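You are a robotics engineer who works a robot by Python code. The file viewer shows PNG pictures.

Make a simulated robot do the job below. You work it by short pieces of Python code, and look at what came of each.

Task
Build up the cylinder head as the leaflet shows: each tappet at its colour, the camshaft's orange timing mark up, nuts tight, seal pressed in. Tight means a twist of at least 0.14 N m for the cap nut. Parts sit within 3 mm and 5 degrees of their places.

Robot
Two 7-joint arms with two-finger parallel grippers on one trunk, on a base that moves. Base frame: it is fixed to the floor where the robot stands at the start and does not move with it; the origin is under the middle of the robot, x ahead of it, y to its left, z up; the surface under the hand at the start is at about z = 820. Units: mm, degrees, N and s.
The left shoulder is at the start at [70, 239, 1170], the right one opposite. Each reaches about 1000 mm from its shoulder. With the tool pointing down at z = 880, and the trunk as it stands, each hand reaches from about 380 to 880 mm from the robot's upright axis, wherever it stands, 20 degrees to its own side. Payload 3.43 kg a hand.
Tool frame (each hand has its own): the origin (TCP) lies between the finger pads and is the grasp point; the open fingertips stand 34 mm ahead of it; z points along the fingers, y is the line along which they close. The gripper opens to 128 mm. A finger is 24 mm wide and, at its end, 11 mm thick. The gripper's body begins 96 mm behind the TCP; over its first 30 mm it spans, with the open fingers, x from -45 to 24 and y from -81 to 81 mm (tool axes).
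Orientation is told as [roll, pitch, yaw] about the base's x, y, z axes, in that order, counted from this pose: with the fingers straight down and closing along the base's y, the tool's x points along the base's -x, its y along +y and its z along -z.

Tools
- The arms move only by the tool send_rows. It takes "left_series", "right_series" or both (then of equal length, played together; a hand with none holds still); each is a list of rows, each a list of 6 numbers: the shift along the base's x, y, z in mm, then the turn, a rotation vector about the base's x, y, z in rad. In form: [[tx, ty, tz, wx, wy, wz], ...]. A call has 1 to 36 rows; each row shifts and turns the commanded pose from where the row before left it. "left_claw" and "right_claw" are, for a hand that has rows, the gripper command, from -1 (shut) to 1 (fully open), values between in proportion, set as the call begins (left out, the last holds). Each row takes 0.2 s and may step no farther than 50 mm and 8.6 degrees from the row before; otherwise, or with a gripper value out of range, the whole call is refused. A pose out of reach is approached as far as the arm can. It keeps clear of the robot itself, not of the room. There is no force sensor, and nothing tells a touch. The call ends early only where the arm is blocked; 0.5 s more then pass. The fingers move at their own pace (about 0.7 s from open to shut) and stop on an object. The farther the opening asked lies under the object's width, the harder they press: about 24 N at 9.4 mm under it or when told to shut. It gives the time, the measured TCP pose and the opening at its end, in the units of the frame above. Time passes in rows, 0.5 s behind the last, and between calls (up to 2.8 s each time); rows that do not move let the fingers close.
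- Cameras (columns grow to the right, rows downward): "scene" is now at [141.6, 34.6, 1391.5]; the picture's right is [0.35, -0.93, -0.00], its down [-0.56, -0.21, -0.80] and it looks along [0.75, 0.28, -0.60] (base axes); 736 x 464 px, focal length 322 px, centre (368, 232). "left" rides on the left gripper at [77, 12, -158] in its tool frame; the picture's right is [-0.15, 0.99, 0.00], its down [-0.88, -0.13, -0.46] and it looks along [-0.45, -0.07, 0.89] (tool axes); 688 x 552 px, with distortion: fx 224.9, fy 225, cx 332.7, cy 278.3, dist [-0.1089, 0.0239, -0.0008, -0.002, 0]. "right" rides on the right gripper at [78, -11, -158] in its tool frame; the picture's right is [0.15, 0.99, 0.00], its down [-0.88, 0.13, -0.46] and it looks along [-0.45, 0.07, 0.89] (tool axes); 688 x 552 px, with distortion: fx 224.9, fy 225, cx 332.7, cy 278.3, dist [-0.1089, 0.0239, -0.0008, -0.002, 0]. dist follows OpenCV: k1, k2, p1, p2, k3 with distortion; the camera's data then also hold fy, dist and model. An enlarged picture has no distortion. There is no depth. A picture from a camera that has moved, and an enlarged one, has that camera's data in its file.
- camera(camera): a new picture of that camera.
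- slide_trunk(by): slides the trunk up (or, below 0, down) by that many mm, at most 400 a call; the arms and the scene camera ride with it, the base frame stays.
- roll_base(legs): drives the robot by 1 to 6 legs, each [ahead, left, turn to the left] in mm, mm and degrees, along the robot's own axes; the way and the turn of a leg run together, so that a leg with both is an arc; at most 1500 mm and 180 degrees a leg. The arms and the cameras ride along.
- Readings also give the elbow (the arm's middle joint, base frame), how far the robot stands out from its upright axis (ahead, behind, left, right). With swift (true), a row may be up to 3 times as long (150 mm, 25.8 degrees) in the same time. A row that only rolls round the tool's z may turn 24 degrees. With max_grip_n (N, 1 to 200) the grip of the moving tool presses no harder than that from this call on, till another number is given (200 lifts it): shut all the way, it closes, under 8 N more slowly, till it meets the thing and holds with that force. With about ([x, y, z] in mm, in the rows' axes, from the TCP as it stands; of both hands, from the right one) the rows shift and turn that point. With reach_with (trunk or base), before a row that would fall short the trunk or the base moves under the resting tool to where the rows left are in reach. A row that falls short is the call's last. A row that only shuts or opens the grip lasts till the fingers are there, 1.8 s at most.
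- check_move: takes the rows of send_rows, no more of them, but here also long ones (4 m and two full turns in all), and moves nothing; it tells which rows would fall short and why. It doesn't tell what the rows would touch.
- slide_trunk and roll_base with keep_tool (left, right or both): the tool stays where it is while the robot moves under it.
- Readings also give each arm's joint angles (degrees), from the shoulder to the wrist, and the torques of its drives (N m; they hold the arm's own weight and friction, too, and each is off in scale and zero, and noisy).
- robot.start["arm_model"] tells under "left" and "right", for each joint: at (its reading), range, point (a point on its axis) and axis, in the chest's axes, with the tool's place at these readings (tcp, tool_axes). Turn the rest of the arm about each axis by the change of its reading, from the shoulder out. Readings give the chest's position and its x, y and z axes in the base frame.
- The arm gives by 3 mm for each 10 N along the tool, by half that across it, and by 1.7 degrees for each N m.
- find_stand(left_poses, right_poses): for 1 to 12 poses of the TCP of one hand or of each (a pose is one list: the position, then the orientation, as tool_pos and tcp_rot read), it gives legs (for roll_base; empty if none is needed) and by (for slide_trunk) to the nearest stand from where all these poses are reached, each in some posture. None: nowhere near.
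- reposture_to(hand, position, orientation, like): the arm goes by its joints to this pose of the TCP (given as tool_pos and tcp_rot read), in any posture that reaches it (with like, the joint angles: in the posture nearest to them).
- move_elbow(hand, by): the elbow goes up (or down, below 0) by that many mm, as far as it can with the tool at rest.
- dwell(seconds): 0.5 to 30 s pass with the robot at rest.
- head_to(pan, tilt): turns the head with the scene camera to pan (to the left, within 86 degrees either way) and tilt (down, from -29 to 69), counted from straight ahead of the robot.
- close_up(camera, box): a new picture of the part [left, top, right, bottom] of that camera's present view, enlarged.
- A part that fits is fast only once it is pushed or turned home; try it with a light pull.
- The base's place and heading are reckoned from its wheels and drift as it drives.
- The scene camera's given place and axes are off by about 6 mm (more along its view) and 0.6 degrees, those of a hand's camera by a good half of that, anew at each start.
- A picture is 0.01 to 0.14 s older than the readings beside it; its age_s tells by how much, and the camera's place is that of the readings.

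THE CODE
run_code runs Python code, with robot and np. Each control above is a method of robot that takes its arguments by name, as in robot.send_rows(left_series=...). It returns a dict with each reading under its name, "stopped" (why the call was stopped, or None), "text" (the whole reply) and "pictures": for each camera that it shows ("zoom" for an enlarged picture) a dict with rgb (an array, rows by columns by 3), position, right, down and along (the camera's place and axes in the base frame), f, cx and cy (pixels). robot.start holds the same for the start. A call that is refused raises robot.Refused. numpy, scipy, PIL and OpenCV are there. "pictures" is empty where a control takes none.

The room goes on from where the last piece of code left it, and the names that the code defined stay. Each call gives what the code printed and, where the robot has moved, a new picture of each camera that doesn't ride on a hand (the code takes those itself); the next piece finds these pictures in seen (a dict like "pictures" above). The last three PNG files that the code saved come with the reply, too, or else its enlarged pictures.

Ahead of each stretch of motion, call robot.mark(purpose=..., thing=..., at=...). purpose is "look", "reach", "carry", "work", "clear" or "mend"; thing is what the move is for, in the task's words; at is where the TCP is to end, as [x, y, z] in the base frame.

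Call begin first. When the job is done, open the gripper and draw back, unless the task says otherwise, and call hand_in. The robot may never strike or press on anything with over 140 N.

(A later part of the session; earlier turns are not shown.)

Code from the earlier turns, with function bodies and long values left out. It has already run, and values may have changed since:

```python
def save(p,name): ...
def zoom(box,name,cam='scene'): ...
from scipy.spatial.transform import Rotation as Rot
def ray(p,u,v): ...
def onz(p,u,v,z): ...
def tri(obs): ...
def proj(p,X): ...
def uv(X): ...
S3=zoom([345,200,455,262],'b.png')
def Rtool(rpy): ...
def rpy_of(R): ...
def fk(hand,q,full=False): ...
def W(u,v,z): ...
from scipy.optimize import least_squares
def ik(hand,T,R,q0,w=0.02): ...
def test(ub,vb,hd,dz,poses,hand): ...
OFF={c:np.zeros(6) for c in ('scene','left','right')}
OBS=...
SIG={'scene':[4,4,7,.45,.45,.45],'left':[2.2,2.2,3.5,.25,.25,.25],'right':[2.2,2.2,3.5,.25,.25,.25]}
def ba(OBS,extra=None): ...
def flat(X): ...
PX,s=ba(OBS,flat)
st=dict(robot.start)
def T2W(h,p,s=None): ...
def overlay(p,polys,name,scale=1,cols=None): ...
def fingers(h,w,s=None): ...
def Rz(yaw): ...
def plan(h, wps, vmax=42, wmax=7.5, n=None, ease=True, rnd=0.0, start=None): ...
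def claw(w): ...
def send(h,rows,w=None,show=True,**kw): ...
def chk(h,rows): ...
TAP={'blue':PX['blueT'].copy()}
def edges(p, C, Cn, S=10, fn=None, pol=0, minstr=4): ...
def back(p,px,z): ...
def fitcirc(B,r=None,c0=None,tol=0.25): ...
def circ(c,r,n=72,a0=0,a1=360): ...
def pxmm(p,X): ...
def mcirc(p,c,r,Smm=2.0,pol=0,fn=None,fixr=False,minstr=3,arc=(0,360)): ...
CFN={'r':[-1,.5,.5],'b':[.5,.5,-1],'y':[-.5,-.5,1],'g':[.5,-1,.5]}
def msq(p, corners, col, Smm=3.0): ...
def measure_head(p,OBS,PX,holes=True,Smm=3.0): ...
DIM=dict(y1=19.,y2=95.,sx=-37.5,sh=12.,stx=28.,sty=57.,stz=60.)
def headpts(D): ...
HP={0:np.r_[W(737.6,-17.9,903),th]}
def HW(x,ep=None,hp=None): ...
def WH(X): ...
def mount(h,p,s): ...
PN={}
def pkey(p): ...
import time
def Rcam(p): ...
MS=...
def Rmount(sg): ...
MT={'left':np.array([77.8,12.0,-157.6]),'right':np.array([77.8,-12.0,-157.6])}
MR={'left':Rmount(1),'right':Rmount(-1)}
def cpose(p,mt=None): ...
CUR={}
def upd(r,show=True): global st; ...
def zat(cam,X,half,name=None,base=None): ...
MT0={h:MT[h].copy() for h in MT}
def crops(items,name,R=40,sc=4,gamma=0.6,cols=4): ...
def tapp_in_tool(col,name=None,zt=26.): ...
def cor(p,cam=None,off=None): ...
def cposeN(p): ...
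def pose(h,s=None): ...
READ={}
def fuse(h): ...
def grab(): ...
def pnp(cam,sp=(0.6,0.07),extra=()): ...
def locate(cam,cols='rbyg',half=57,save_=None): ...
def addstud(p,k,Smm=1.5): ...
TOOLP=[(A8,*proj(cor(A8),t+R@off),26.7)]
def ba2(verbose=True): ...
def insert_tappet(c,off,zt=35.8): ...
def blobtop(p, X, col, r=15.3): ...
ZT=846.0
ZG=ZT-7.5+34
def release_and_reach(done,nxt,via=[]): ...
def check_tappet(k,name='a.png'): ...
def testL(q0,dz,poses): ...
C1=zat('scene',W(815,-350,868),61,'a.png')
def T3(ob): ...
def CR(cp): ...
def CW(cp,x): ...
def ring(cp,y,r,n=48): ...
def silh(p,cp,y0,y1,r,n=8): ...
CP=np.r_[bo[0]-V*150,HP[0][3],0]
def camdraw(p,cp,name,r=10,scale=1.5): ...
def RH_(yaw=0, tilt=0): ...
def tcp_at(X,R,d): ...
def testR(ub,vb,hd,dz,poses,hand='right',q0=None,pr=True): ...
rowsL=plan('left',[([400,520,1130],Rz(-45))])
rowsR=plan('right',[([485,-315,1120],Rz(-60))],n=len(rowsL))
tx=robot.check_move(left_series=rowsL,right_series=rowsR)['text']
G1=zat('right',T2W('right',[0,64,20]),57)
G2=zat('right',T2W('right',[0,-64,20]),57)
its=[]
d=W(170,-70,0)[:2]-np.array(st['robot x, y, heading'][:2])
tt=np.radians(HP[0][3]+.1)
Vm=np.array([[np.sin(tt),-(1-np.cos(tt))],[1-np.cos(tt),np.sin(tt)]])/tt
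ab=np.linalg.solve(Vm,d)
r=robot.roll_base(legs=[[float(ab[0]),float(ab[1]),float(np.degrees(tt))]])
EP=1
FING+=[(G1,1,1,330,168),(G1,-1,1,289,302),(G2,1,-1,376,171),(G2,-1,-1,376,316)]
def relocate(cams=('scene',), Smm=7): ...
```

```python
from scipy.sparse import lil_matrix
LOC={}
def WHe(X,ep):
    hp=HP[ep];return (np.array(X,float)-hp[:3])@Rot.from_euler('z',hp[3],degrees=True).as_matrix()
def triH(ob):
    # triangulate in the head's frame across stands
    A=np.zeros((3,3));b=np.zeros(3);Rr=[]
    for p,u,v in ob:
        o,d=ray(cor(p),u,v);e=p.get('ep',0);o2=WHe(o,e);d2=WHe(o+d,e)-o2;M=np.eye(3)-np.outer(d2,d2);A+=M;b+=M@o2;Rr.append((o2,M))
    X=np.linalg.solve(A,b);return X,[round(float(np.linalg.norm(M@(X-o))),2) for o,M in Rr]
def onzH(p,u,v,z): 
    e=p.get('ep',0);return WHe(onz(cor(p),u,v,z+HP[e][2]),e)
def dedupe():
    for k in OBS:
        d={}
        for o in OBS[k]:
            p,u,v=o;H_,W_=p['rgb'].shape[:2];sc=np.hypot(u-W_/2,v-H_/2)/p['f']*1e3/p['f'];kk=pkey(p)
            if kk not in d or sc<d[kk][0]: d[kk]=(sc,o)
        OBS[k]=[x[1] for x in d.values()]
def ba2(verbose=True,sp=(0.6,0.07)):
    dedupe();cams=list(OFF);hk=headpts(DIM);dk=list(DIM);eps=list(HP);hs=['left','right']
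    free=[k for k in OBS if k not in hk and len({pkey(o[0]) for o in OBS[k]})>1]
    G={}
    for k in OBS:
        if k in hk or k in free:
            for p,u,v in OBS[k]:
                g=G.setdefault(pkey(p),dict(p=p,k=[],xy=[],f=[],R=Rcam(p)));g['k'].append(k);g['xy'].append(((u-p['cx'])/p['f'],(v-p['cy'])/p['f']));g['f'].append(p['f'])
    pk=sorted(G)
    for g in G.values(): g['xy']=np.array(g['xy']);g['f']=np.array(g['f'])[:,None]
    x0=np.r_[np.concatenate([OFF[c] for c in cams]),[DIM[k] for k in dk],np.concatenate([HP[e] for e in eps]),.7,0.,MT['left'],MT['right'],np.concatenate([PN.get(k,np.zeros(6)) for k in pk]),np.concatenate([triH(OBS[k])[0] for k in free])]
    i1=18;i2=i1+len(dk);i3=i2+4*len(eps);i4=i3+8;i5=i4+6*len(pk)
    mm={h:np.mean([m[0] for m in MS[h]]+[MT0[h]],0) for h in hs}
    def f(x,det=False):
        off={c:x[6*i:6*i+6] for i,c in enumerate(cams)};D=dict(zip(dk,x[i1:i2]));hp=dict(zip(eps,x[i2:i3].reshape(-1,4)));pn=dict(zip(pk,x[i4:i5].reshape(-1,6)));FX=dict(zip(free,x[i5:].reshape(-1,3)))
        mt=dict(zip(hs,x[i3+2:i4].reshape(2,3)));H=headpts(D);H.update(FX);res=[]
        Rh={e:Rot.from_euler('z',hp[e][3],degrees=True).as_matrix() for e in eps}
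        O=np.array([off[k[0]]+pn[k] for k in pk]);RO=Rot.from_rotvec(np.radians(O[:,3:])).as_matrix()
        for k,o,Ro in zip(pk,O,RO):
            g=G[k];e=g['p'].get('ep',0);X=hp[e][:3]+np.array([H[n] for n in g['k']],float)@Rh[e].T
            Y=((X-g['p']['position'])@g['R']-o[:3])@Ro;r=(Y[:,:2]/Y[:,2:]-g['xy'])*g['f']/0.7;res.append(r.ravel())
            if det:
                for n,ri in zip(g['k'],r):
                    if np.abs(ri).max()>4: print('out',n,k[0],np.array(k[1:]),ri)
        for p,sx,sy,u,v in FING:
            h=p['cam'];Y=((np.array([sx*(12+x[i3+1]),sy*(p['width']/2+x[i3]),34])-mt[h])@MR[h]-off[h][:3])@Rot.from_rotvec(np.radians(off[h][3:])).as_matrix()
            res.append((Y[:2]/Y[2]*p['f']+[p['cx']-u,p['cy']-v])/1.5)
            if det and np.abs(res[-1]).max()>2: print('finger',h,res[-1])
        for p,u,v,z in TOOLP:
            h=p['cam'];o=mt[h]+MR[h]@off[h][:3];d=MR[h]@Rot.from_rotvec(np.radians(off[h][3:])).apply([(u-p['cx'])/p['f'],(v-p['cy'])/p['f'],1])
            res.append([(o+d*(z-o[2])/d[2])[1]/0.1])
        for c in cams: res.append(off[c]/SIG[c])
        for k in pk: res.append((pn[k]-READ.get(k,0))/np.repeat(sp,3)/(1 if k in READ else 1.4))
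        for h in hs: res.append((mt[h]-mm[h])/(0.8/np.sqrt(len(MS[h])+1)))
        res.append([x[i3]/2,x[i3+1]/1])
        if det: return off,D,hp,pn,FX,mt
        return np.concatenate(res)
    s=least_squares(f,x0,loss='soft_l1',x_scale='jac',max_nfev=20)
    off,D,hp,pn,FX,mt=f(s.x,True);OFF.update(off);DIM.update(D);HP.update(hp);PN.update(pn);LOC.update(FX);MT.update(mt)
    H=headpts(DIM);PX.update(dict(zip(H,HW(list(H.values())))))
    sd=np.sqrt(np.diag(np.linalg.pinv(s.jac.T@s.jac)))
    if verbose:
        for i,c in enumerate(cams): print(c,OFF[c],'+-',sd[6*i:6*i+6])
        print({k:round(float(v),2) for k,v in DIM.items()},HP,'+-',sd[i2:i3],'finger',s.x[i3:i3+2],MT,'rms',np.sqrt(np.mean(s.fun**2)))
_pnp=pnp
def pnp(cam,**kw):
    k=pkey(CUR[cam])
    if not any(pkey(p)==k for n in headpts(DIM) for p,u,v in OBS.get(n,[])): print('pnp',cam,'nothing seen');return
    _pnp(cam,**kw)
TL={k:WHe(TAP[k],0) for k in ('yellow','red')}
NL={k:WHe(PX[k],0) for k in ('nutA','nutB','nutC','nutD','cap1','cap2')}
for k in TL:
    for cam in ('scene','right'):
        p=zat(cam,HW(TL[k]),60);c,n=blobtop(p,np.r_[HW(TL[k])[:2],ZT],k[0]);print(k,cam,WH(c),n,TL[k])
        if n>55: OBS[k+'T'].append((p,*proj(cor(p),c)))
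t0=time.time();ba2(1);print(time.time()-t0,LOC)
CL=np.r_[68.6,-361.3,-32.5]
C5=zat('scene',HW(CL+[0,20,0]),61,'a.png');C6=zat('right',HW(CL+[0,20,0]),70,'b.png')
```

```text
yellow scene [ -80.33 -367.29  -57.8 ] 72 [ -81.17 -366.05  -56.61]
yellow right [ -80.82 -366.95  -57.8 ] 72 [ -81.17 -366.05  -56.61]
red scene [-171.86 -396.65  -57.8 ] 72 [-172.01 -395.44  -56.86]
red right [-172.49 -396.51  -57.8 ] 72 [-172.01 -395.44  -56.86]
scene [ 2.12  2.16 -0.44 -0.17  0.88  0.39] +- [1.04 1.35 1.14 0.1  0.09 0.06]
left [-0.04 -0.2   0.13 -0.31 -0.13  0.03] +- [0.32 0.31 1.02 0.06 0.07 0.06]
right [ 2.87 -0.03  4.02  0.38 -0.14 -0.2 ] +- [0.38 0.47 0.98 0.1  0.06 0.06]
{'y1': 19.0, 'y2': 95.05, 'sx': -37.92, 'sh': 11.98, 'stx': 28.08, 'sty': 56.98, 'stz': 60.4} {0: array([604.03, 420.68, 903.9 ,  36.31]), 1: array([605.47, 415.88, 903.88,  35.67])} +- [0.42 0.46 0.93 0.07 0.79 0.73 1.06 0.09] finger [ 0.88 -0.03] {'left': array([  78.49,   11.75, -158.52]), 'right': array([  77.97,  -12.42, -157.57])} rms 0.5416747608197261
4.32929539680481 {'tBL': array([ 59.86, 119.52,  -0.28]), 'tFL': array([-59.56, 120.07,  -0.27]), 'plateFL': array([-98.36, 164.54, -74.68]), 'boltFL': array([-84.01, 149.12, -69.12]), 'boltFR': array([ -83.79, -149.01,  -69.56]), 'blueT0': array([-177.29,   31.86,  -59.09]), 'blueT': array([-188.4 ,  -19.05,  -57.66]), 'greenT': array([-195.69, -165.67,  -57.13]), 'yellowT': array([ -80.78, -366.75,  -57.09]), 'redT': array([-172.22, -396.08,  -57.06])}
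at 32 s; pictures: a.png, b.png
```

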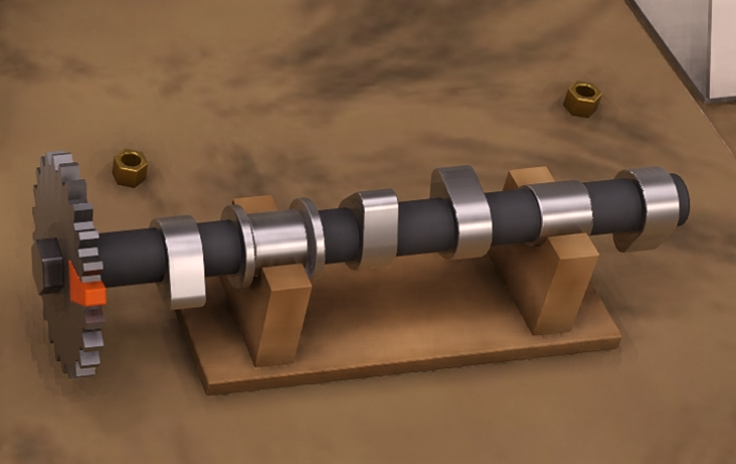

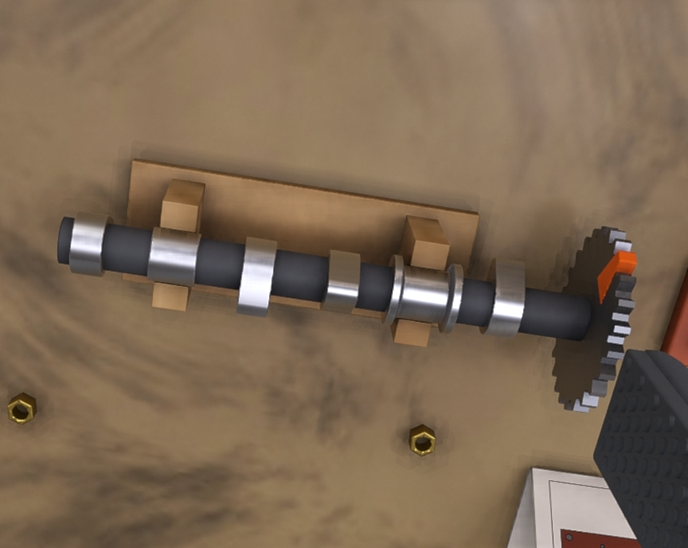

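```python
C7=zat('right',HW(CL+[0,60,0]),57);C8=zat('right',HW(CL+[0,-40,0]),57)
V1={}
for k in NL:
    for cam in ('scene','right'): V1[cam,k]=zat(cam,HW(NL[k]),57 if cam=='right' else 61)
HAND='right'
def check_tappet(k,name='a.png'):
    X=np.r_[HW(TL[k])[:2],ZT];A=zat(HAND,X,57);t,R=pose(HAND)
    try:
        c,n=blobtop(A,X,k[0]);o=R.T@(c-t);print(k,WH(c),n,'in tool',o);overlay(A,fingers(HAND,st[HAND+'_width'])+[circ(c-[0,0,.7],15.3)],name);return o,n,A
    except Exception as e: print('not found',e);save(A,name);return None,0,A
def go(wps,w=None,show=True,h=None,**kw):
    h=h or HAND;rows=plan(h,wps,**kw);tx=robot.check_move(**{h+'_series':rows})['text']
    if 'every row' not in tx: print(tx);raise RuntimeError('out of reach')
    r=send(h,rows,w=w,show=show)
    if 'out of reach' in r['text'] or r['stopped']: print(r['text'])
    return r
def mark(purpose,thing,at): robot.mark(purpose=purpose,thing=thing,at=[float(x) for x in at])
TL={k:LOC[k+'T'] for k in TL}
g=np.r_[HW(TL['yellow'])[:2],ZG];mark('reach','yellow tappet',g)
go([(g+[0,0,60],RH_(-90)),(g,None)],w=52,rnd=.7)
o,n,A=check_tappet('yellow')
its=[(A,*proj(cor(A),T2W('right',[12,(st['right_width']/2+.8)*sy,34]))) for sy in (1,-1)];crops(its,'b.png',R=30,sc=4)
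```

```text
right [754.76  68.29 873.18] [ -0.22  -0.02 -54.46] read [754.2  68.7 873. ] w 51.7 q [  94.   61. -109.  124.  -98.   76.  -26.]
t 36.1 stopped None
yellow [ -79.97 -368.76  -57.88] 72 in tool [ 0.69  1.55 27.18]
at 36 s; pictures: scene, a.png, b.png
```

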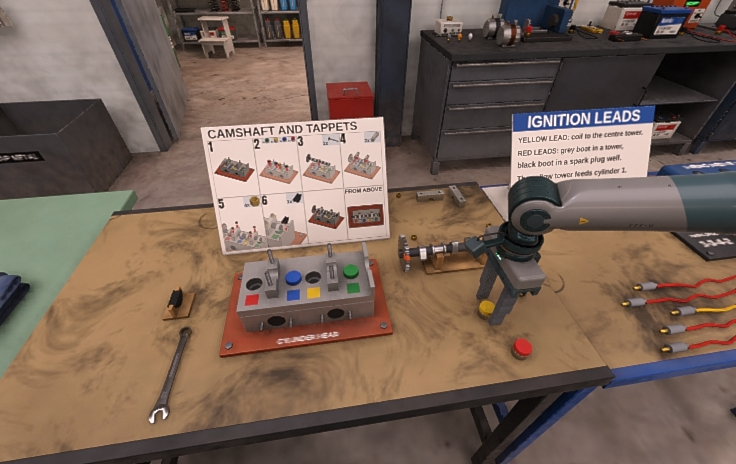

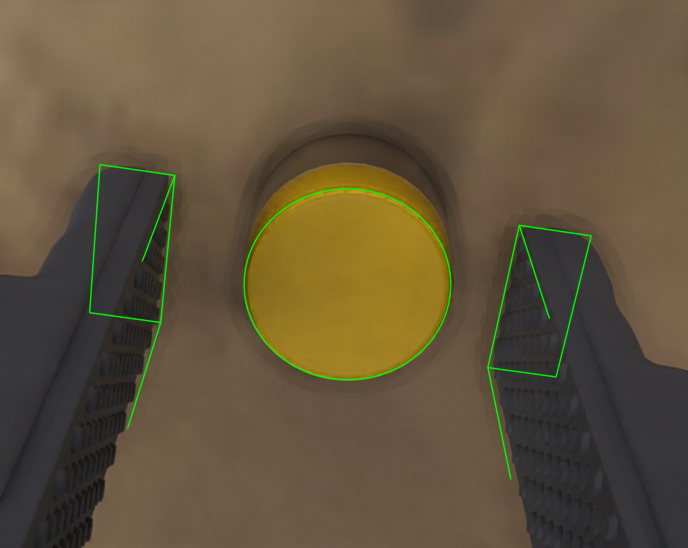

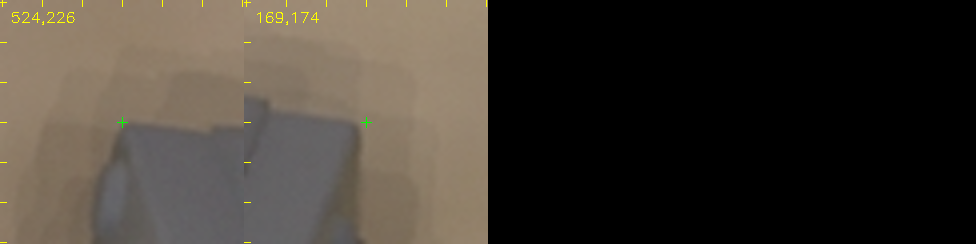

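```python
FING+=[(A,1,1,524,226),(A,1,-1,167.5,174)]
OBS['yellowT'].append((A,*proj(cor(A),T2W('right',o))))
def tapp_in_tool(col,name=None,zt=26.5):
    t,R=pose(HAND);g=t+R@[0,0,zt];A=zat(HAND,g,57);y=rpy_of(R)[2]
    m=mcirc(A,g-[0,0,.7],15.3,Smm=3,fn=CFN[col],arc=(y-55,y+55),fixr=True)
    m2=mcirc(A,m[0]+[0,0,.7],14.4,Smm=.8,pol=-1,minstr=.7)
    if name: overlay(A,fingers(HAND,st[HAND+'_width'])+[circ(m[0],m[1])],name)
    print('in tool',R.T@(m[0]-t),m[2],None if m2 is None else (R.T@(m2[0]-t),m2[1:]))
    return A,R.T@(m[0]-t)
t,R=pose(HAND);send(HAND,[[float(x) for x in np.r_[R@[0,o[1],0.5],0,0,0]]],w=0)
A8,off=tapp_in_tool('y');TOOLP.append((A8,*proj(cor(A8),T2W(HAND,off)),27.2))
t,R=pose(HAND);mark('carry','yellow tappet',HW([0,-19,36]))
go([(t+[0,0,45],None),(HW([-112,-110,76]),None),(HW([-72,-24,76]),None),(HW([0,-19,64]),RH_(-90))],rnd=.5)
locate(HAND)
for k in ('s1F','s1B','s2F','s2B'): 
    if k[1]=='1': addstud(zat(HAND,PX[k],57),k)
ba2(1);t,R=pose(HAND);print(WH(t),rpy_of(R));A8,off=tapp_in_tool('y')
A9=zat(HAND,PX['hy']+[0,0,15],75);overlay(A9,[circ(PX['hy'],16),circ(t+R@off,15.3)]+[[PX[k]] for k in headpts(DIM)],'a.png')
```

```text
right [755.92  71.2  872.18] [ -0.35   0.   -54.33] read [755.3  72.3 872.2] w 30.0 q [  94.   61. -109.  124.  -98.   76.  -26.]
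t 36.9 stopped None
in tool [ 0.85 -0.07 27.2 ] 72 (array([ 0.54, -0.03, 26.5 ]), (np.float64(14.76079046761802), 65))
right [615.99 399.58 967.46] [  0.46  -0.11 -54.47] read [615.1 400.2 967.5] w 30.0 q [ 100.   13. -100.   98.  -82.   81.   -5.]
t 40.5 stopped None
pnp right 13 pts [ 0.26 -1.08  0.27  0.    0.03 -0.03] rms 0.2
s1F [-27.94  56.9   60.4 ] 3.0 72
s1B [28.26 56.91 60.4 ] 3.0 72
scene [ 2.21  2.09 -0.45 -0.15  0.88  0.39] +- [1.   1.29 0.96 0.1  0.08 0.06]
left [-0.05 -0.16 -0.04 -0.31 -0.13  0.03] +- [0.32 0.3  0.79 0.06 0.07 0.06]
right [ 2.86 -0.63  3.78  0.32 -0.11 -0.19] +- [0.32 0.35 0.78 0.07 0.06 0.05]
{'y1': 18.99, 'y2': 95.01, 'sx': -37.92, 'sh': 11.98, 'stx': 28.07, 'sty': 56.96, 'stz': 60.44} {0: array([603.93, 420.69, 904.19,  36.31]), 1: array([605.91, 415.67, 904.46,  35.67])} +- [0.4  0.42 0.75 0.06 0.51 0.5  0.84 0.07] finger [ 0.91 -0.02] {'left': array([  78.49,   11.76, -158.5 ]), 'right': array([  77.53,  -12.37, -157.6 ])} rms 0.5386147914915372
[ -0.88 -18.49  62.79] [  0.52  -0.11 -54.43]
in tool [ 0.89  0.09 27.2 ] 72 (array([ 0.56,  0.06, 26.5 ]), (np.float64(14.791860884159625), 66))
at 40 s; pictures: scene, a.png
```

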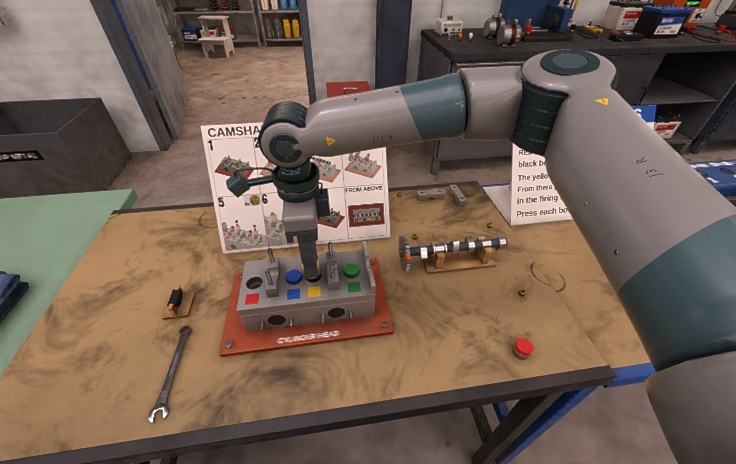

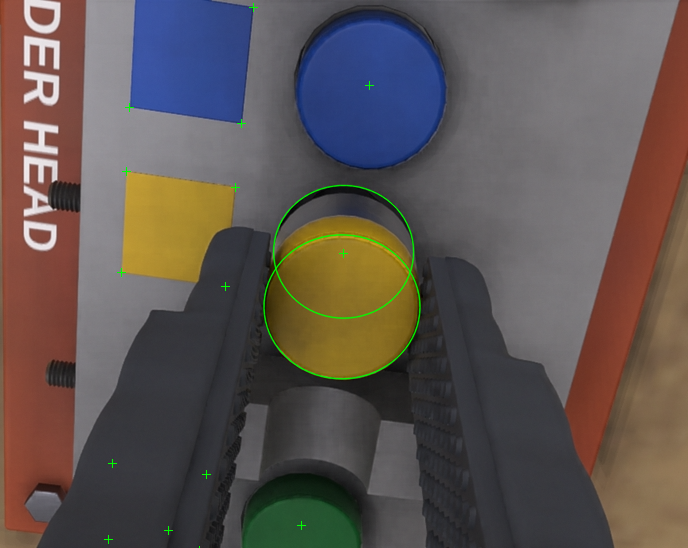

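```python
def insert_tappet(c,off,zt=35.8):
    Rg=RH_(-90);o=Rg@np.r_[off[:2],0];t,R=pose(HAND)
    tgt=PX['h'+c]-o+[0,0,zt];mid=np.r_[tgt[:2],t[2]-4]
    rows=plan(HAND,[(mid,Rg)],n=1)+plan(HAND,[(tgt,Rg)],n=3,start=(mid,Rg))
    send(HAND,rows);locate(HAND);t,R=pose(HAND);print('TCP in head',WH(t),rpy_of(R),'aim',WH(tgt))
insert_tappet('y',off+[0.2,0,0],35.6)
A8,off2=tapp_in_tool('y','a.png');F5=zat('scene',PX['hy']+[0,0,15],61,'b.png')
```

```text
right [617.76 399.73 941.  ] [ -0.05  -0.26 -54.36] read [617.1 400.1 940.4] w 30.0 q [  98.   13. -101.   98.  -84.   79.   -5.]
t 41.7 stopped None
pnp right 11 pts [-0.55 -0.1   0.43 -0.01 -0.04  0.05] rms 0.17
TCP in head [ -0.3  -20.08  36.12] [ -0.06  -0.27 -54.42] aim [ -0.09 -20.08  35.6 ]
in tool [ 0.96  0.05 27.2 ] 72 (array([ 0.65, -0.17, 26.5 ]), (np.float64(14.773679710778683), 63))
at 42 s; pictures: scene, a.png, b.png
```

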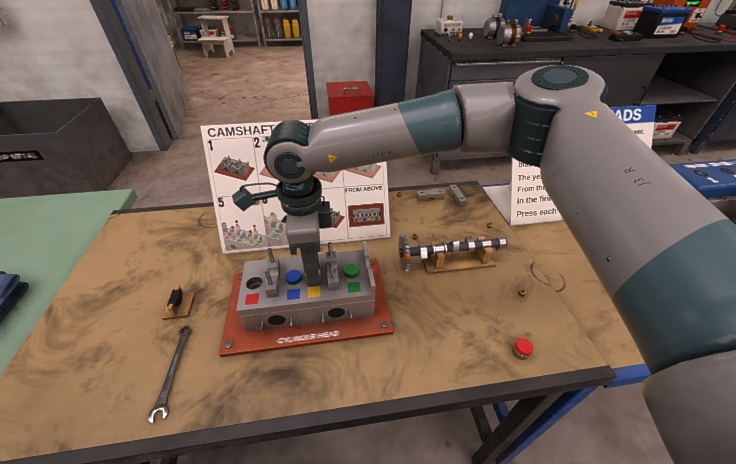

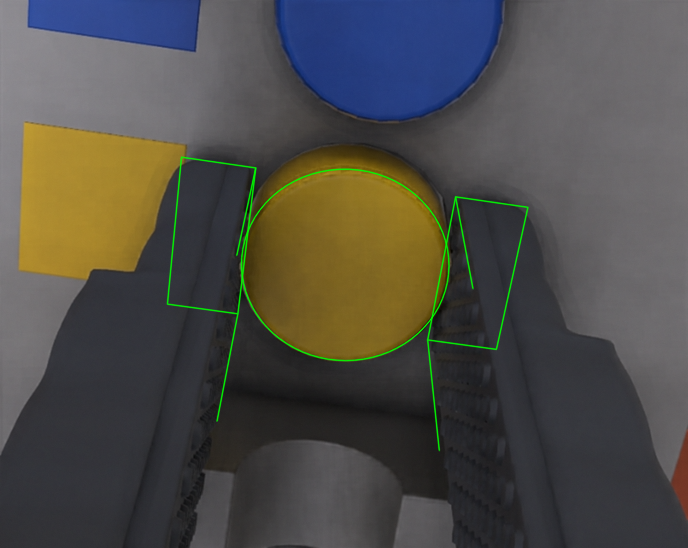

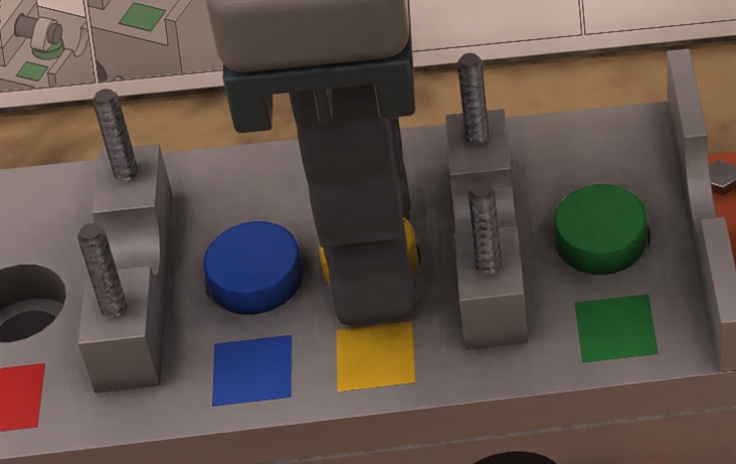

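```python
t,R=pose(HAND);g=np.r_[HW(TL['red'])[:2],ZG];up=np.r_[t[:2],HP[EP][2]+114]
mark('clear','yellow tappet',up);send(HAND,[[0]*6],w=52,show=False);holes_open='r'
mark('reach','red tappet',g)
go([(up,None),(HW([-70,-130,112]),None),(g+[0,0,50],RH_(-90)),(g,None)],rnd=.6)
o,n,A=check_tappet('red');F5=zat('scene',PX['hy']+[0,0,15],70,'b.png')
```

```text
right [698.75  -8.67 873.01] [ -0.1    0.24 -54.38] read [697.8  -7.9 872.8] w 52.2 q [  92.   73. -109.  138. -103.   78.  -23.]
t 46.9 stopped None
red [-171.34 -397.69  -58.46] 69 in tool [ 1.07  0.68 27.01]
at 47 s; pictures: scene, a.png, b.png
```

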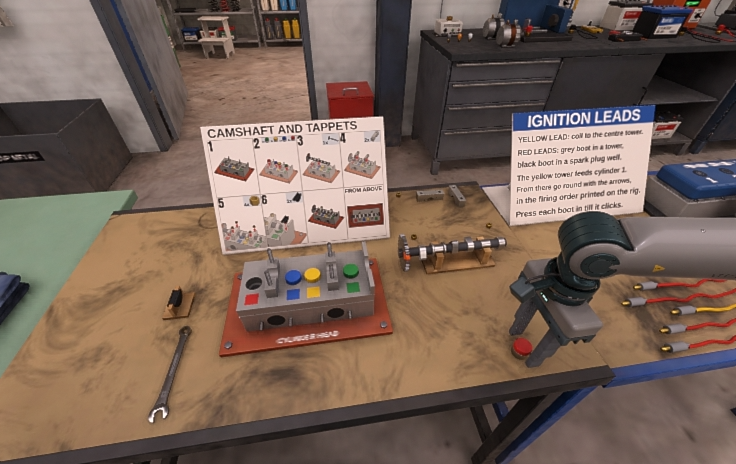

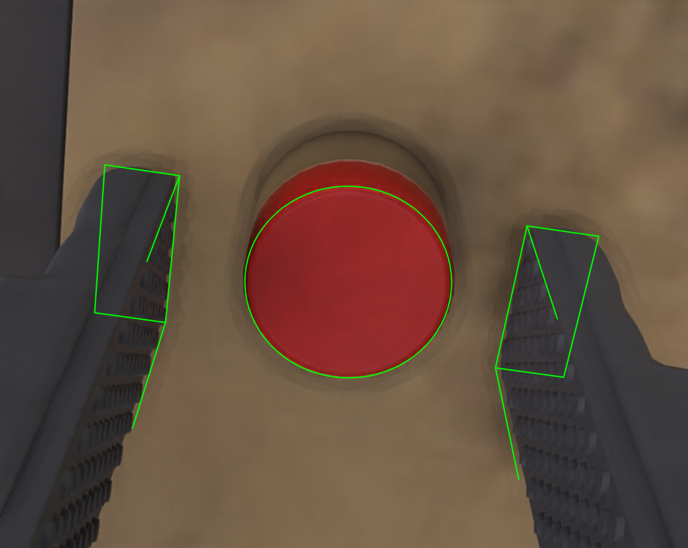

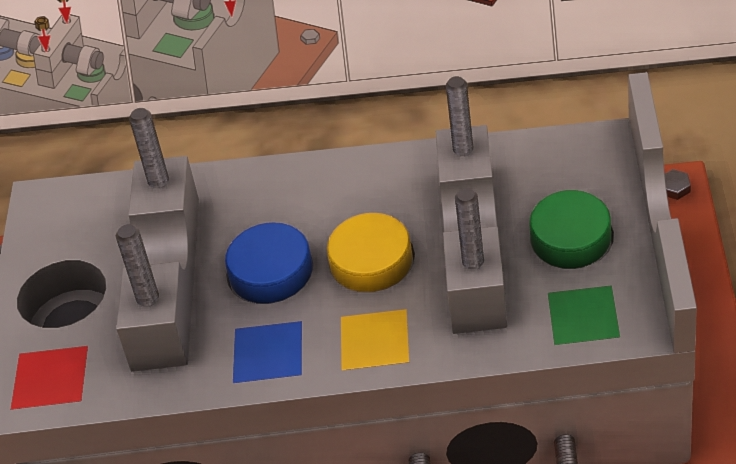

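```python
OBS['redT'].append((A,*proj(cor(A),T2W('right',o))))
t,R=pose(HAND);send(HAND,[[float(x) for x in np.r_[R@[0.5,o[1],0.5],0,0,0]]],w=0)
A8,off=tapp_in_tool('r');TOOLP.append((A8,*proj(cor(A8),T2W(HAND,off)),27.2))
t,R=pose(HAND);mark('carry','red tappet',HW([0,95,36]))
go([(t+[0,0,45],None),(HW([-130,-130,74]),None),(HW([-105,60,76]),None),(HW([-65,95,76]),None),(HW([0,95,64]),RH_(-90))],rnd=.5)
locate(HAND)
t,R=pose(HAND);print(WH(t),rpy_of(R));A8,off=tapp_in_tool('r')
A9=zat(HAND,PX['hr']+[0,0,15],75);overlay(A9,[circ(PX['hr'],16),circ(t+R@off,15.3)]+[[PX[k]] for k in headpts(DIM)],'a.png')
```

```text
right [697.5   -6.82 872.16] [ -0.17   0.17 -54.39] read [696.6  -6.5 872.5] w 29.9 q [  92.   73. -109.  138. -102.   78.  -23.]
t 47.5 stopped None
in tool [ 0.93 -0.05 27.2 ] 72 (array([ 1.15, -0.07, 26.5 ]), (np.float64(14.325752804814307), 72))
left [ 192.89  702.77 1130.75] [-0.01  0.01 -8.91] read [ 192.9  702.9 1131.5] w 51.8 q [ -22.   96.   48.  117.  107. -110.  -12.]
right [551.27 493.94 967.98] [  0.04   0.15 -54.49] read [551.  494.1 968.2] w 29.9 q [ 97.  -2. -97.  83. -82.  83.  -5.]
t 51.9 stopped None
pnp right 2 pts [ 0.03 -0.15  0.16  0.01  0.01  0.  ] rms 0.24
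[ 1.28 95.55 63.3 ] [  0.05   0.16 -54.48]
in tool [ 0.93 -0.03 27.2 ] 72 (array([ 0.61, -0.03, 26.5 ]), (np.float64(14.814821183725282), 62))
at 52 s; pictures: scene, a.png
```

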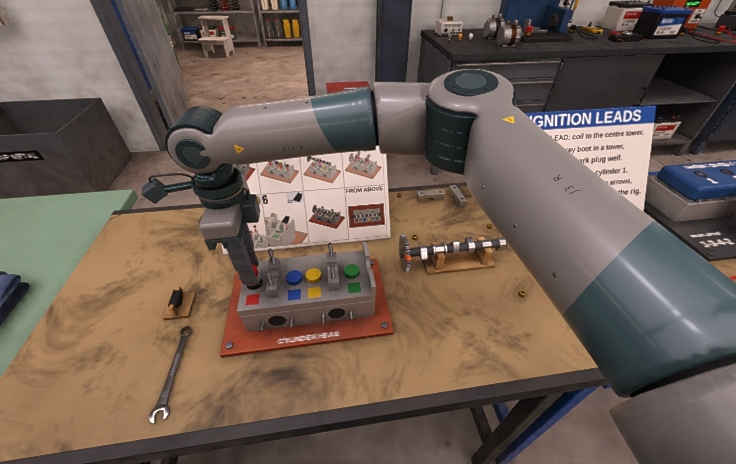

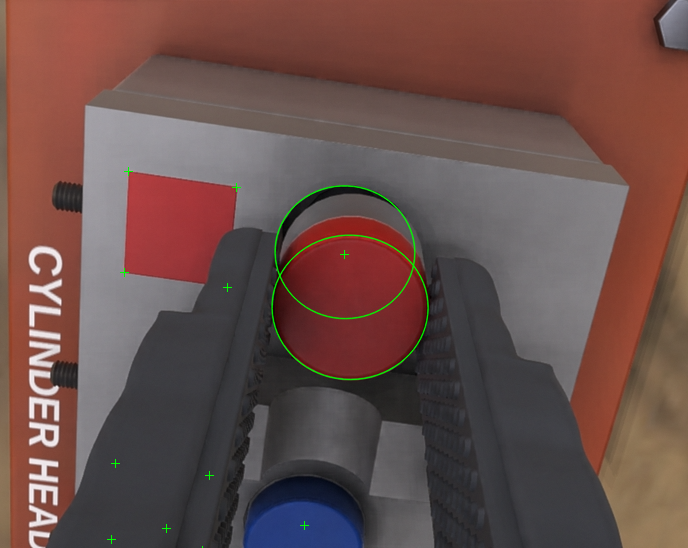

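```python
SE1=zat(HAND,HW([39,279,-55]),57,'c.png')
insert_tappet('r',off+[0.2,0,0],35.6)
A8,off2=tapp_in_tool('r','a.png');F5=zat('scene',PX['hr']+[0,0,15],61,'b.png')
SE2=zat(HAND,HW([39,279,-55]),57)
```

```text
right [551.78 491.3  940.12] [  0.05   0.07 -54.43] read [551.3 490.7 940.1] w 29.9 q [ 95.  -2. -99.  84. -84.  82.  -5.]
t 53.2 stopped None
pnp right 1 pts [ 0.02 -0.08 -0.01  0.    0.    0.  ] rms 0.01
TCP in head [ 0.14 93.1  35.63] [  0.05   0.08 -54.43] aim [ 0.03 93.87 35.6 ]
in tool [ 1.05  0.01 27.2 ] 72 (array([ 1.15, -0.05, 26.5 ]), (np.float64(14.331726183233492), 70))
at 53 s; pictures: scene, c.png, a.png, b.png
```

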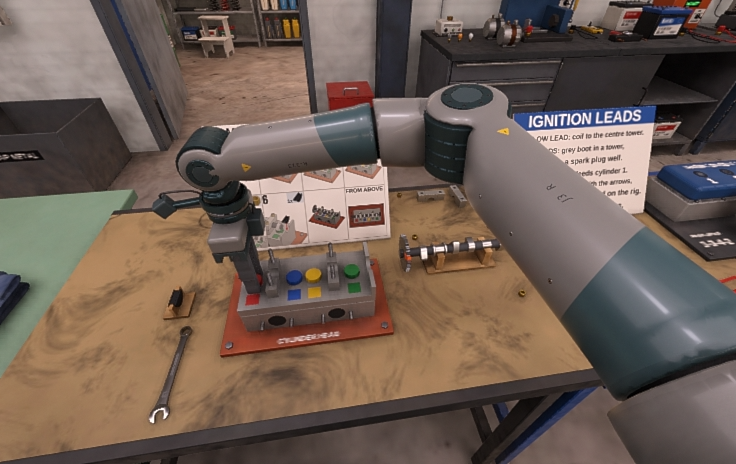

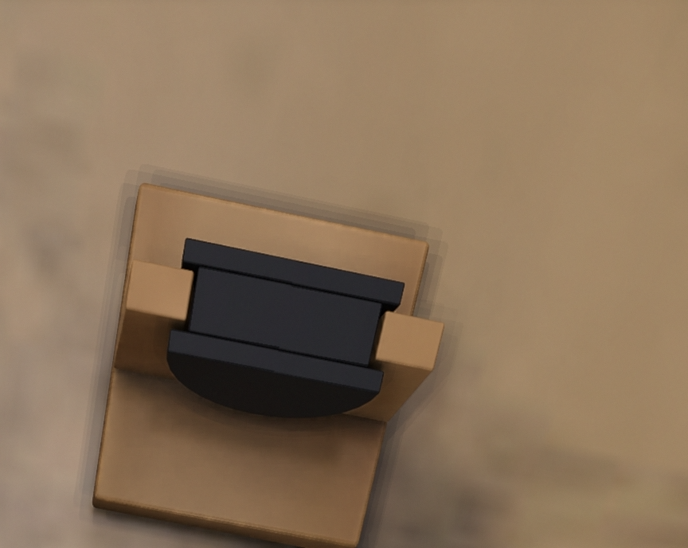

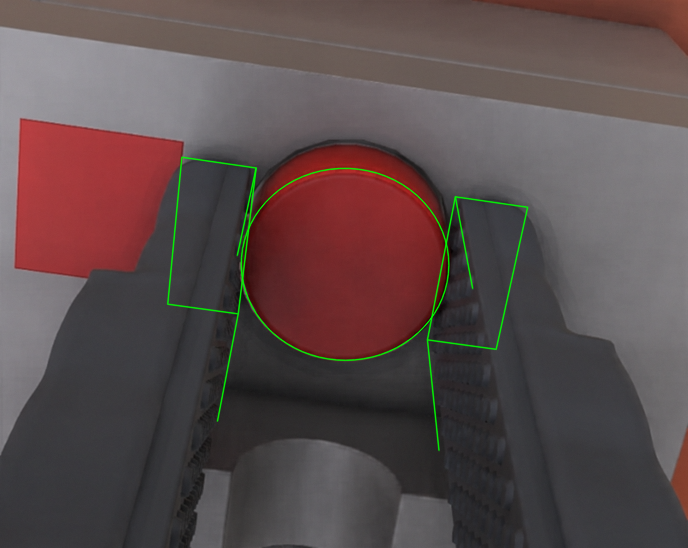

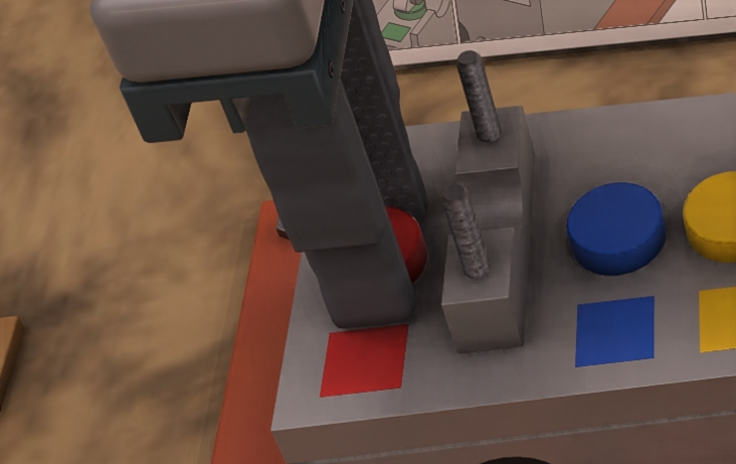

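```python
from scipy.spatial import ConvexHull
CM=dict(r=10.,rb=13.,d=15.,rn=6.,lw=14.,rj=11.,c0=12.,c1=15.,rc=15.5,s0=134.,s1=142.,rs=42.,end=-107.)
LOBES={95:45,19:-45,-19:-135,-95:135}
def lobe_profile(ang,M=CM,n=60):
    t=np.linspace(0,2*np.pi,n,endpoint=False);a=np.radians(ang);c=np.array([-np.sin(a),np.cos(a)])*M['d']
    P_=np.r_[M['rb']*np.c_[np.cos(t),np.sin(t)],c+M['rn']*np.c_[np.cos(t),np.sin(t)]];h=P_[ConvexHull(P_).vertices];return np.r_[h,h[:1]]
def cam_curves(cp,roll,ep,M=CM):
    # cp in head frame [x,y,z,yaw,pitch]; roll: mark's angle from up, toward the robot
    L=[];f=lambda x:HW(CW(cp,x),ep)
    def rg_(y,r): t=np.linspace(0,2*np.pi,49);return f(np.c_[r*np.cos(t),y+0*t,r*np.sin(t)])
    for y,a in LOBES.items():
        pr_=lobe_profile(a+roll,M)
        for s in (-1,1): L.append(f(np.c_[pr_[:,0],0*pr_[:,0]+y+s*M['lw']/2,pr_[:,1]]))
    for s in (-1,1):
        for c in (M['c0'],M['c1']): L.append(rg_(57+s*c,M['rc']))
        L.append(rg_(-57+s*M['c0'],M['rj']))
    L+=[rg_(M['end'],M['r']),rg_(M['s0'],M['r']),rg_(M['s0'],M['rs']),rg_(M['s1'],M['rs'])]
    a=np.radians(roll);L.append(f([[-np.sin(a)*r,M['s0']-1,np.cos(a)*r] for r in (10,42)]+[[-np.sin(a)*r,M['s1']+1,np.cos(a)*r] for r in (42,10)]))
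    return L
CPH=np.r_[68.6,-361.3,-32.5,0,0]
overlay(C7,cam_curves(CPH,60,1),'a.png',scale=1.8);overlay(C5,cam_curves(CPH,60,1),'b.png',scale=1.8);overlay(C1,cam_curves(CPH,60,0),'c.png',scale=1.8)
```

```text
at 53 s; pictures: a.png, b.png, c.png
```

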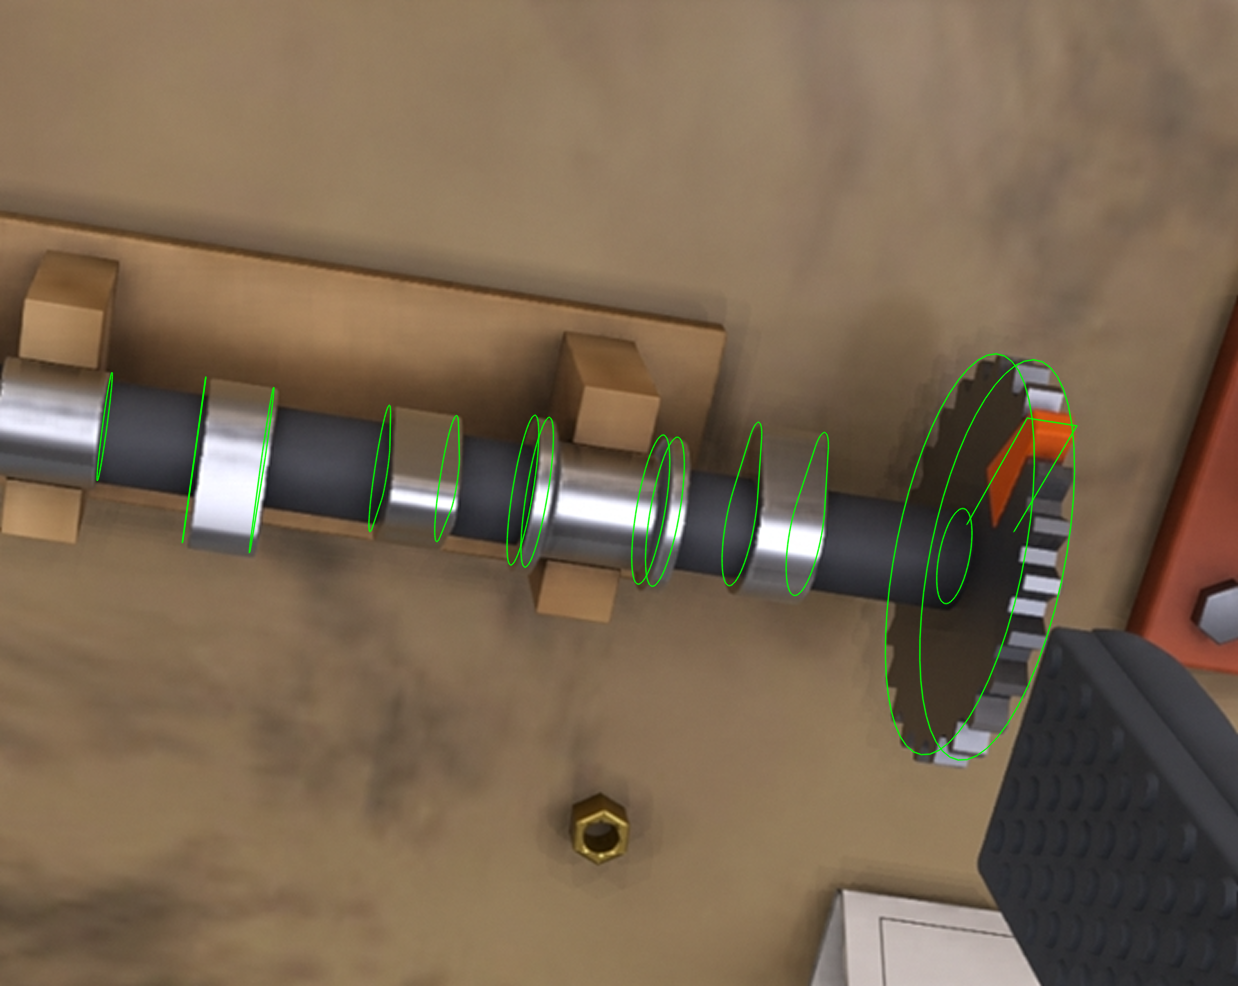

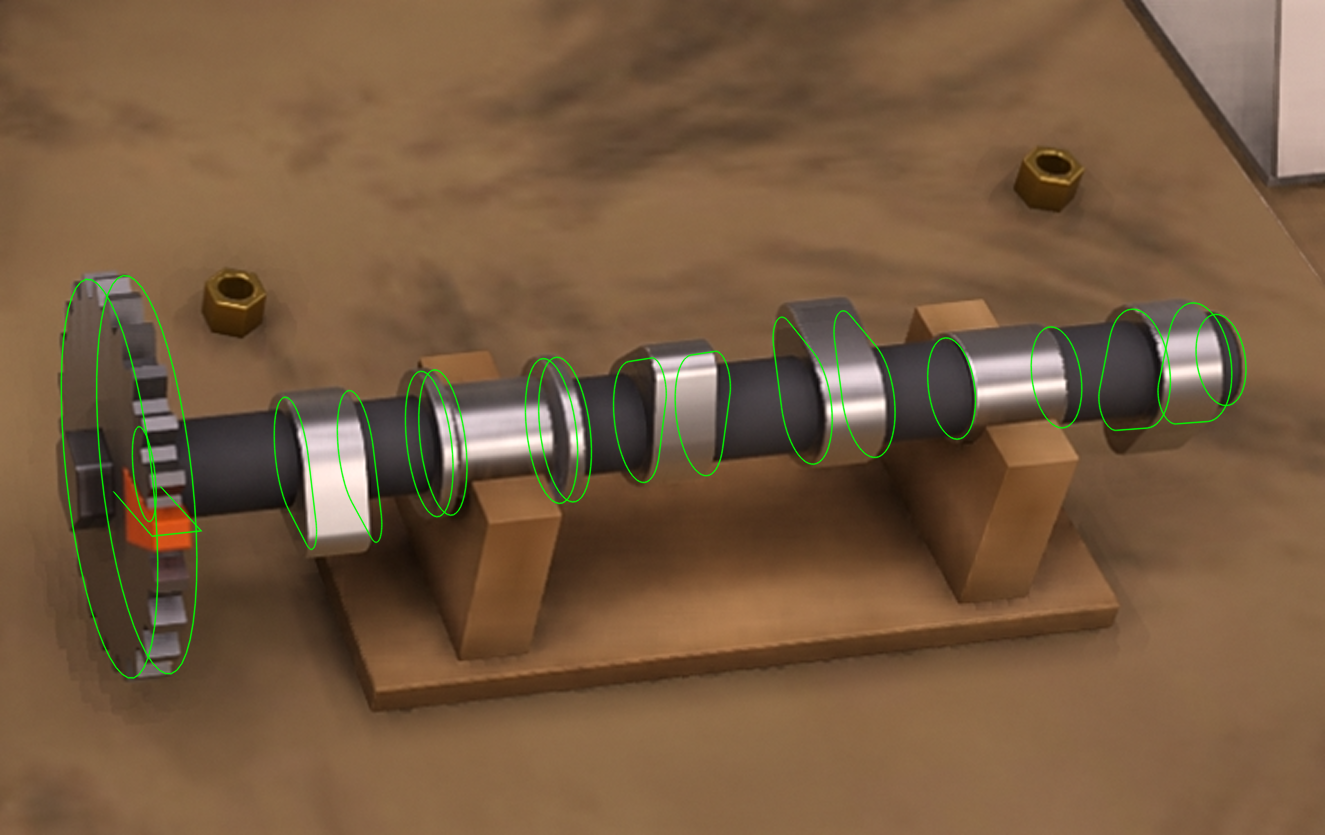

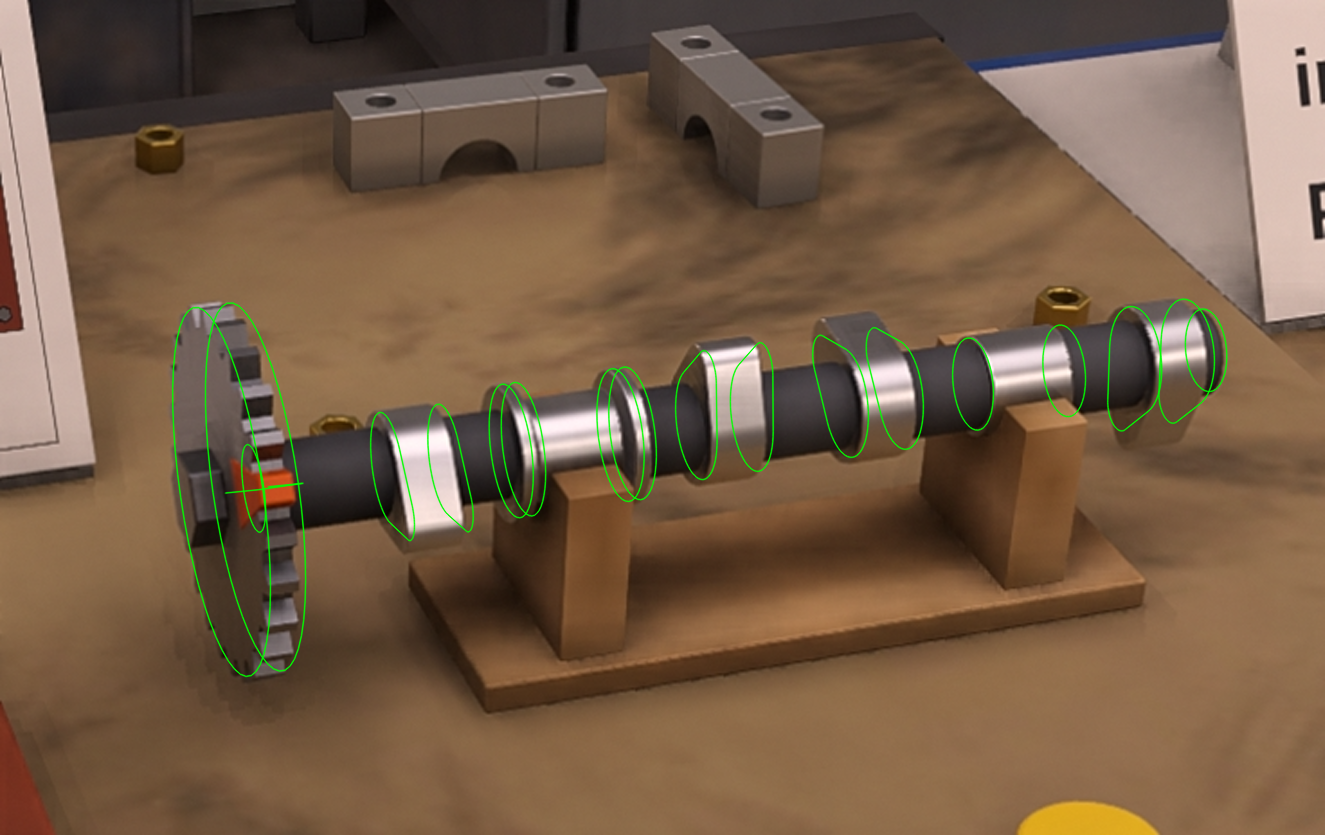

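```python
CM.update(rb=14.7,d=17.,rn=6.,lw=13.,rc=15.2,rj=11.5)
def sil_pts(pr_,o):
    c=-o/np.linalg.norm(o);d=pr_-o;a=np.arctan2(c[0]*d[:,1]-c[1]*d[:,0],d@c);return pr_[np.argmin(a)],pr_[np.argmax(a)]
def cam_segs(p,cp,roll,M,R=None,t0=None):
    # straight outline pieces (name, 3D points in head frame, outward direction)
    e=p.get('ep',0);o=(WHe(cor(p)['position'],e)-cp[:3])@CR(cp);o2=o[[0,2]];out=[]
    t=np.linspace(0,2*np.pi,360,endpoint=False);un=np.c_[np.cos(t),np.sin(t)]
    def add(nm,pr_,y0,y1):
        for j,s in enumerate(sil_pts(pr_,o2)):
            ys=np.linspace(y0,y1,6);out.append((nm+str(j),CW(cp,np.c_[s[0]+0*ys,ys,s[1]+0*ys]),CW(cp,np.c_[1.05*s[0]+0*ys,ys,1.05*s[1]+0*ys])))
    for y,a in LOBES.items(): add('lobe%d_'%y,lobe_profile(a+roll,M,180),y-4,y+4)
    for y in (57-13.5,57+13.5): add('collar%d_'%y,un*M['rc'],y-.7,y+.7)
    for y0,y1 in ((108,124),(-6,6),(-40,-32),(-82,-74),(30,37)): add('shaft%d_'%y0,un*M['r'],y0,y1)
    return out
def fitcam(views,cp,roll,M,free=('r','rb','d','rn','rc'),fitroll=True,pri=None):
    for it in range(3):
        ob=[]
        for p in views:
            for i,(nm,X,Xn) in enumerate(cam_segs(p,cp,roll,M)):
                e=p.get('ep',0);px,idx=edges(p,HW(X,e),HW(Xn,e),S=max(3,(1.5 if it==0 else .9)*pxmm(p,HW(X[0],e))),minstr=2.5)
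                if len(px)>=4: ob.append((p,i,nm,px))
        def f(x,det=False):
            c=np.r_[x[0],cp[1],x[1:4]];Mx=dict(M);Mx.update(zip(free,x[5:]));S_={id(p):(cam_segs(p,c,x[4],Mx),cor(p)) for p in views};res=[]
            for p,i,nm,px in ob:
                sg,q=S_[id(p)];e=p.get('ep',0);a=proj(q,HW(sg[i][1],e));b=proj(q,HW(sg[i][2],e));d=a[-1]-a[0];n=np.array([d[1],-d[0]])/np.linalg.norm(d);n*=np.sign(n@(b[0]-a[0]))
                res.append(np.median((px-a[0])@n)/pxmm(p,HW(sg[i][1][0],e)))
                if det: print(views.index(p) if False else [id(v) for v in views].index(id(p)),nm,round(res[-1],2),end=' | ')
            return np.r_[res,(x[4]-roll)/(20 if fitroll else .01)*.2]
        x0=np.r_[cp[0],cp[2:5],roll,[M[k] for k in free]]
        s=least_squares(f,x0,loss='cauchy',f_scale=.2,diff_step=None,x_scale=1,jac=lambda x:np.array([(f(x+d)-f(x-d))/(2*d.max()) for d in np.diag([.1,.1,.05,.05,1]+[.1]*len(free))]).T)
        cp=np.r_[s.x[0],cp[1],s.x[1:4]];roll=s.x[4];M=dict(M);M.update(zip(free,s.x[5:]))
    f(s.x,True);print();return cp,roll,M
cp,roll,M=fitcam([C7,C8,C5,C1,S3],np.r_[68.9,-360.6,-32.8,0,0],60,CM);print(cp,roll,M)
overlay(C7,cam_curves(cp,roll,1,M),'a.png',scale=1.8);overlay(C1,cam_curves(cp,roll,0,M),'c.png',scale=1.8)
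```

```text
0 lobe19_0 -0.01 | 0 lobe19_1 -0.0 | 0 lobe-19_0 -0.01 | 0 lobe-19_1 -0.07 | 0 collar43_0 0.08 | 0 collar70_0 0.08 | 0 collar70_1 -0.5 | 0 shaft108_0 0.01 | 0 shaft108_1 0.03 | 0 shaft-6_0 0.09 | 0 shaft-6_1 0.0 | 0 shaft-40_0 -0.06 | 0 shaft-40_1 0.01 | 0 shaft30_0 -0.1 | 0 shaft30_1 0.04 | 1 lobe19_0 -0.01 | 1 lobe19_1 0.09 | 1 lobe-19_0 -0.01 | 1 lobe-19_1 -0.02 | 1 lobe-95_1 -0.08 | 1 collar43_0 0.03 | 1 collar70_0 0.03 | 1 collar70_1 -0.31 | 1 shaft-6_0 -0.01 | 1 shaft-6_1 0.0 | 1 shaft-40_0 -0.01 | 1 shaft-40_1 0.01 | 1 shaft-82_0 0.03 | 1 shaft-82_1 0.01 | 1 shaft30_0 -0.1 | 1 shaft30_1 0.09 | 2 lobe95_0 0.35 | 2 lobe95_1 0.07 | 2 lobe19_1 -0.69 | 2 lobe-19_0 0.1 | 2 lobe-19_1 0.88 | 2 lobe-95_1 0.0 | 2 collar43_0 0.57 | 2 collar43_1 0.06 | 2 collar70_1 0.06 | 2 shaft108_0 -0.07 | 2 shaft108_1 0.07 | 2 shaft-6_0 0.0 | 2 shaft-6_1 0.09 | 2 shaft-40_0 -0.19 | 2 shaft-40_1 0.09 | 2 shaft-82_0 -0.01 | 2 shaft-82_1 0.1 | 2 shaft30_0 0.01 | 2 shaft30_1 0.08 | 3 lobe95_0 -0.62 | 3 lobe95_1 -0.03 | 3 lobe19_0 0.01 | 3 lobe19_1 0.43 | 3 lobe-19_0 0.01 | 3 lobe-19_1 0.89 | 3 lobe-95_1 -0.0 | 3 collar43_1 0.07 | 3 collar70_1 -0.09 | 3 shaft108_0 0.03 | 3 shaft108_1 0.02 | 3 shaft-6_0 0.01 | 3 shaft-6_1 -0.02 | 3 shaft-40_0 0.01 | 3 shaft-40_1 0.04 | 3 shaft-82_0 -0.0 | 3 shaft-82_1 0.1 | 3 shaft30_0 0.01 | 3 shaft30_1 -0.02 | 4 lobe95_0 -0.13 | 4 lobe95_1 -0.08 | 4 lobe19_0 0.94 | 4 lobe19_1 -0.06 | 4 lobe-19_0 0.06 | 4 lobe-19_1 0.95 | 4 lobe-95_1 -0.11 | 4 collar43_0 -0.52 | 4 collar43_1 -0.04 | 4 collar70_1 -0.14 | 4 shaft108_0 -0.08 | 4 shaft108_1 -0.13 | 4 shaft-6_0 0.01 | 4 shaft-6_1 -0.01 | 4 shaft-40_0 0.0 | 4 shaft-40_1 -0.11 | 4 shaft-82_0 -0.0 | 4 shaft-82_1 -0.11 | 4 shaft30_0 0.01 | 4 shaft30_1 -0.12 | 
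[  70.1  -360.6   -33.9     0.04    0.04] 75.80420574896716 {'r': np.float64(10.437753417569784), 'rb': np.float64(13.94618475334337), 'd': np.float64(9.884130909843474), 'rn': np.float64(11.369929178433233), 'lw': 13.0, 'rj': 11.5, 'c0': 12.0, 'c1': 15.0, 'rc': np.float64(16.003949846685874), 's0': 134.0, 's1': 142.0, 'rs': 42.0, 'end': -107.0}
at 53 s; pictures: a.png, c.png
```

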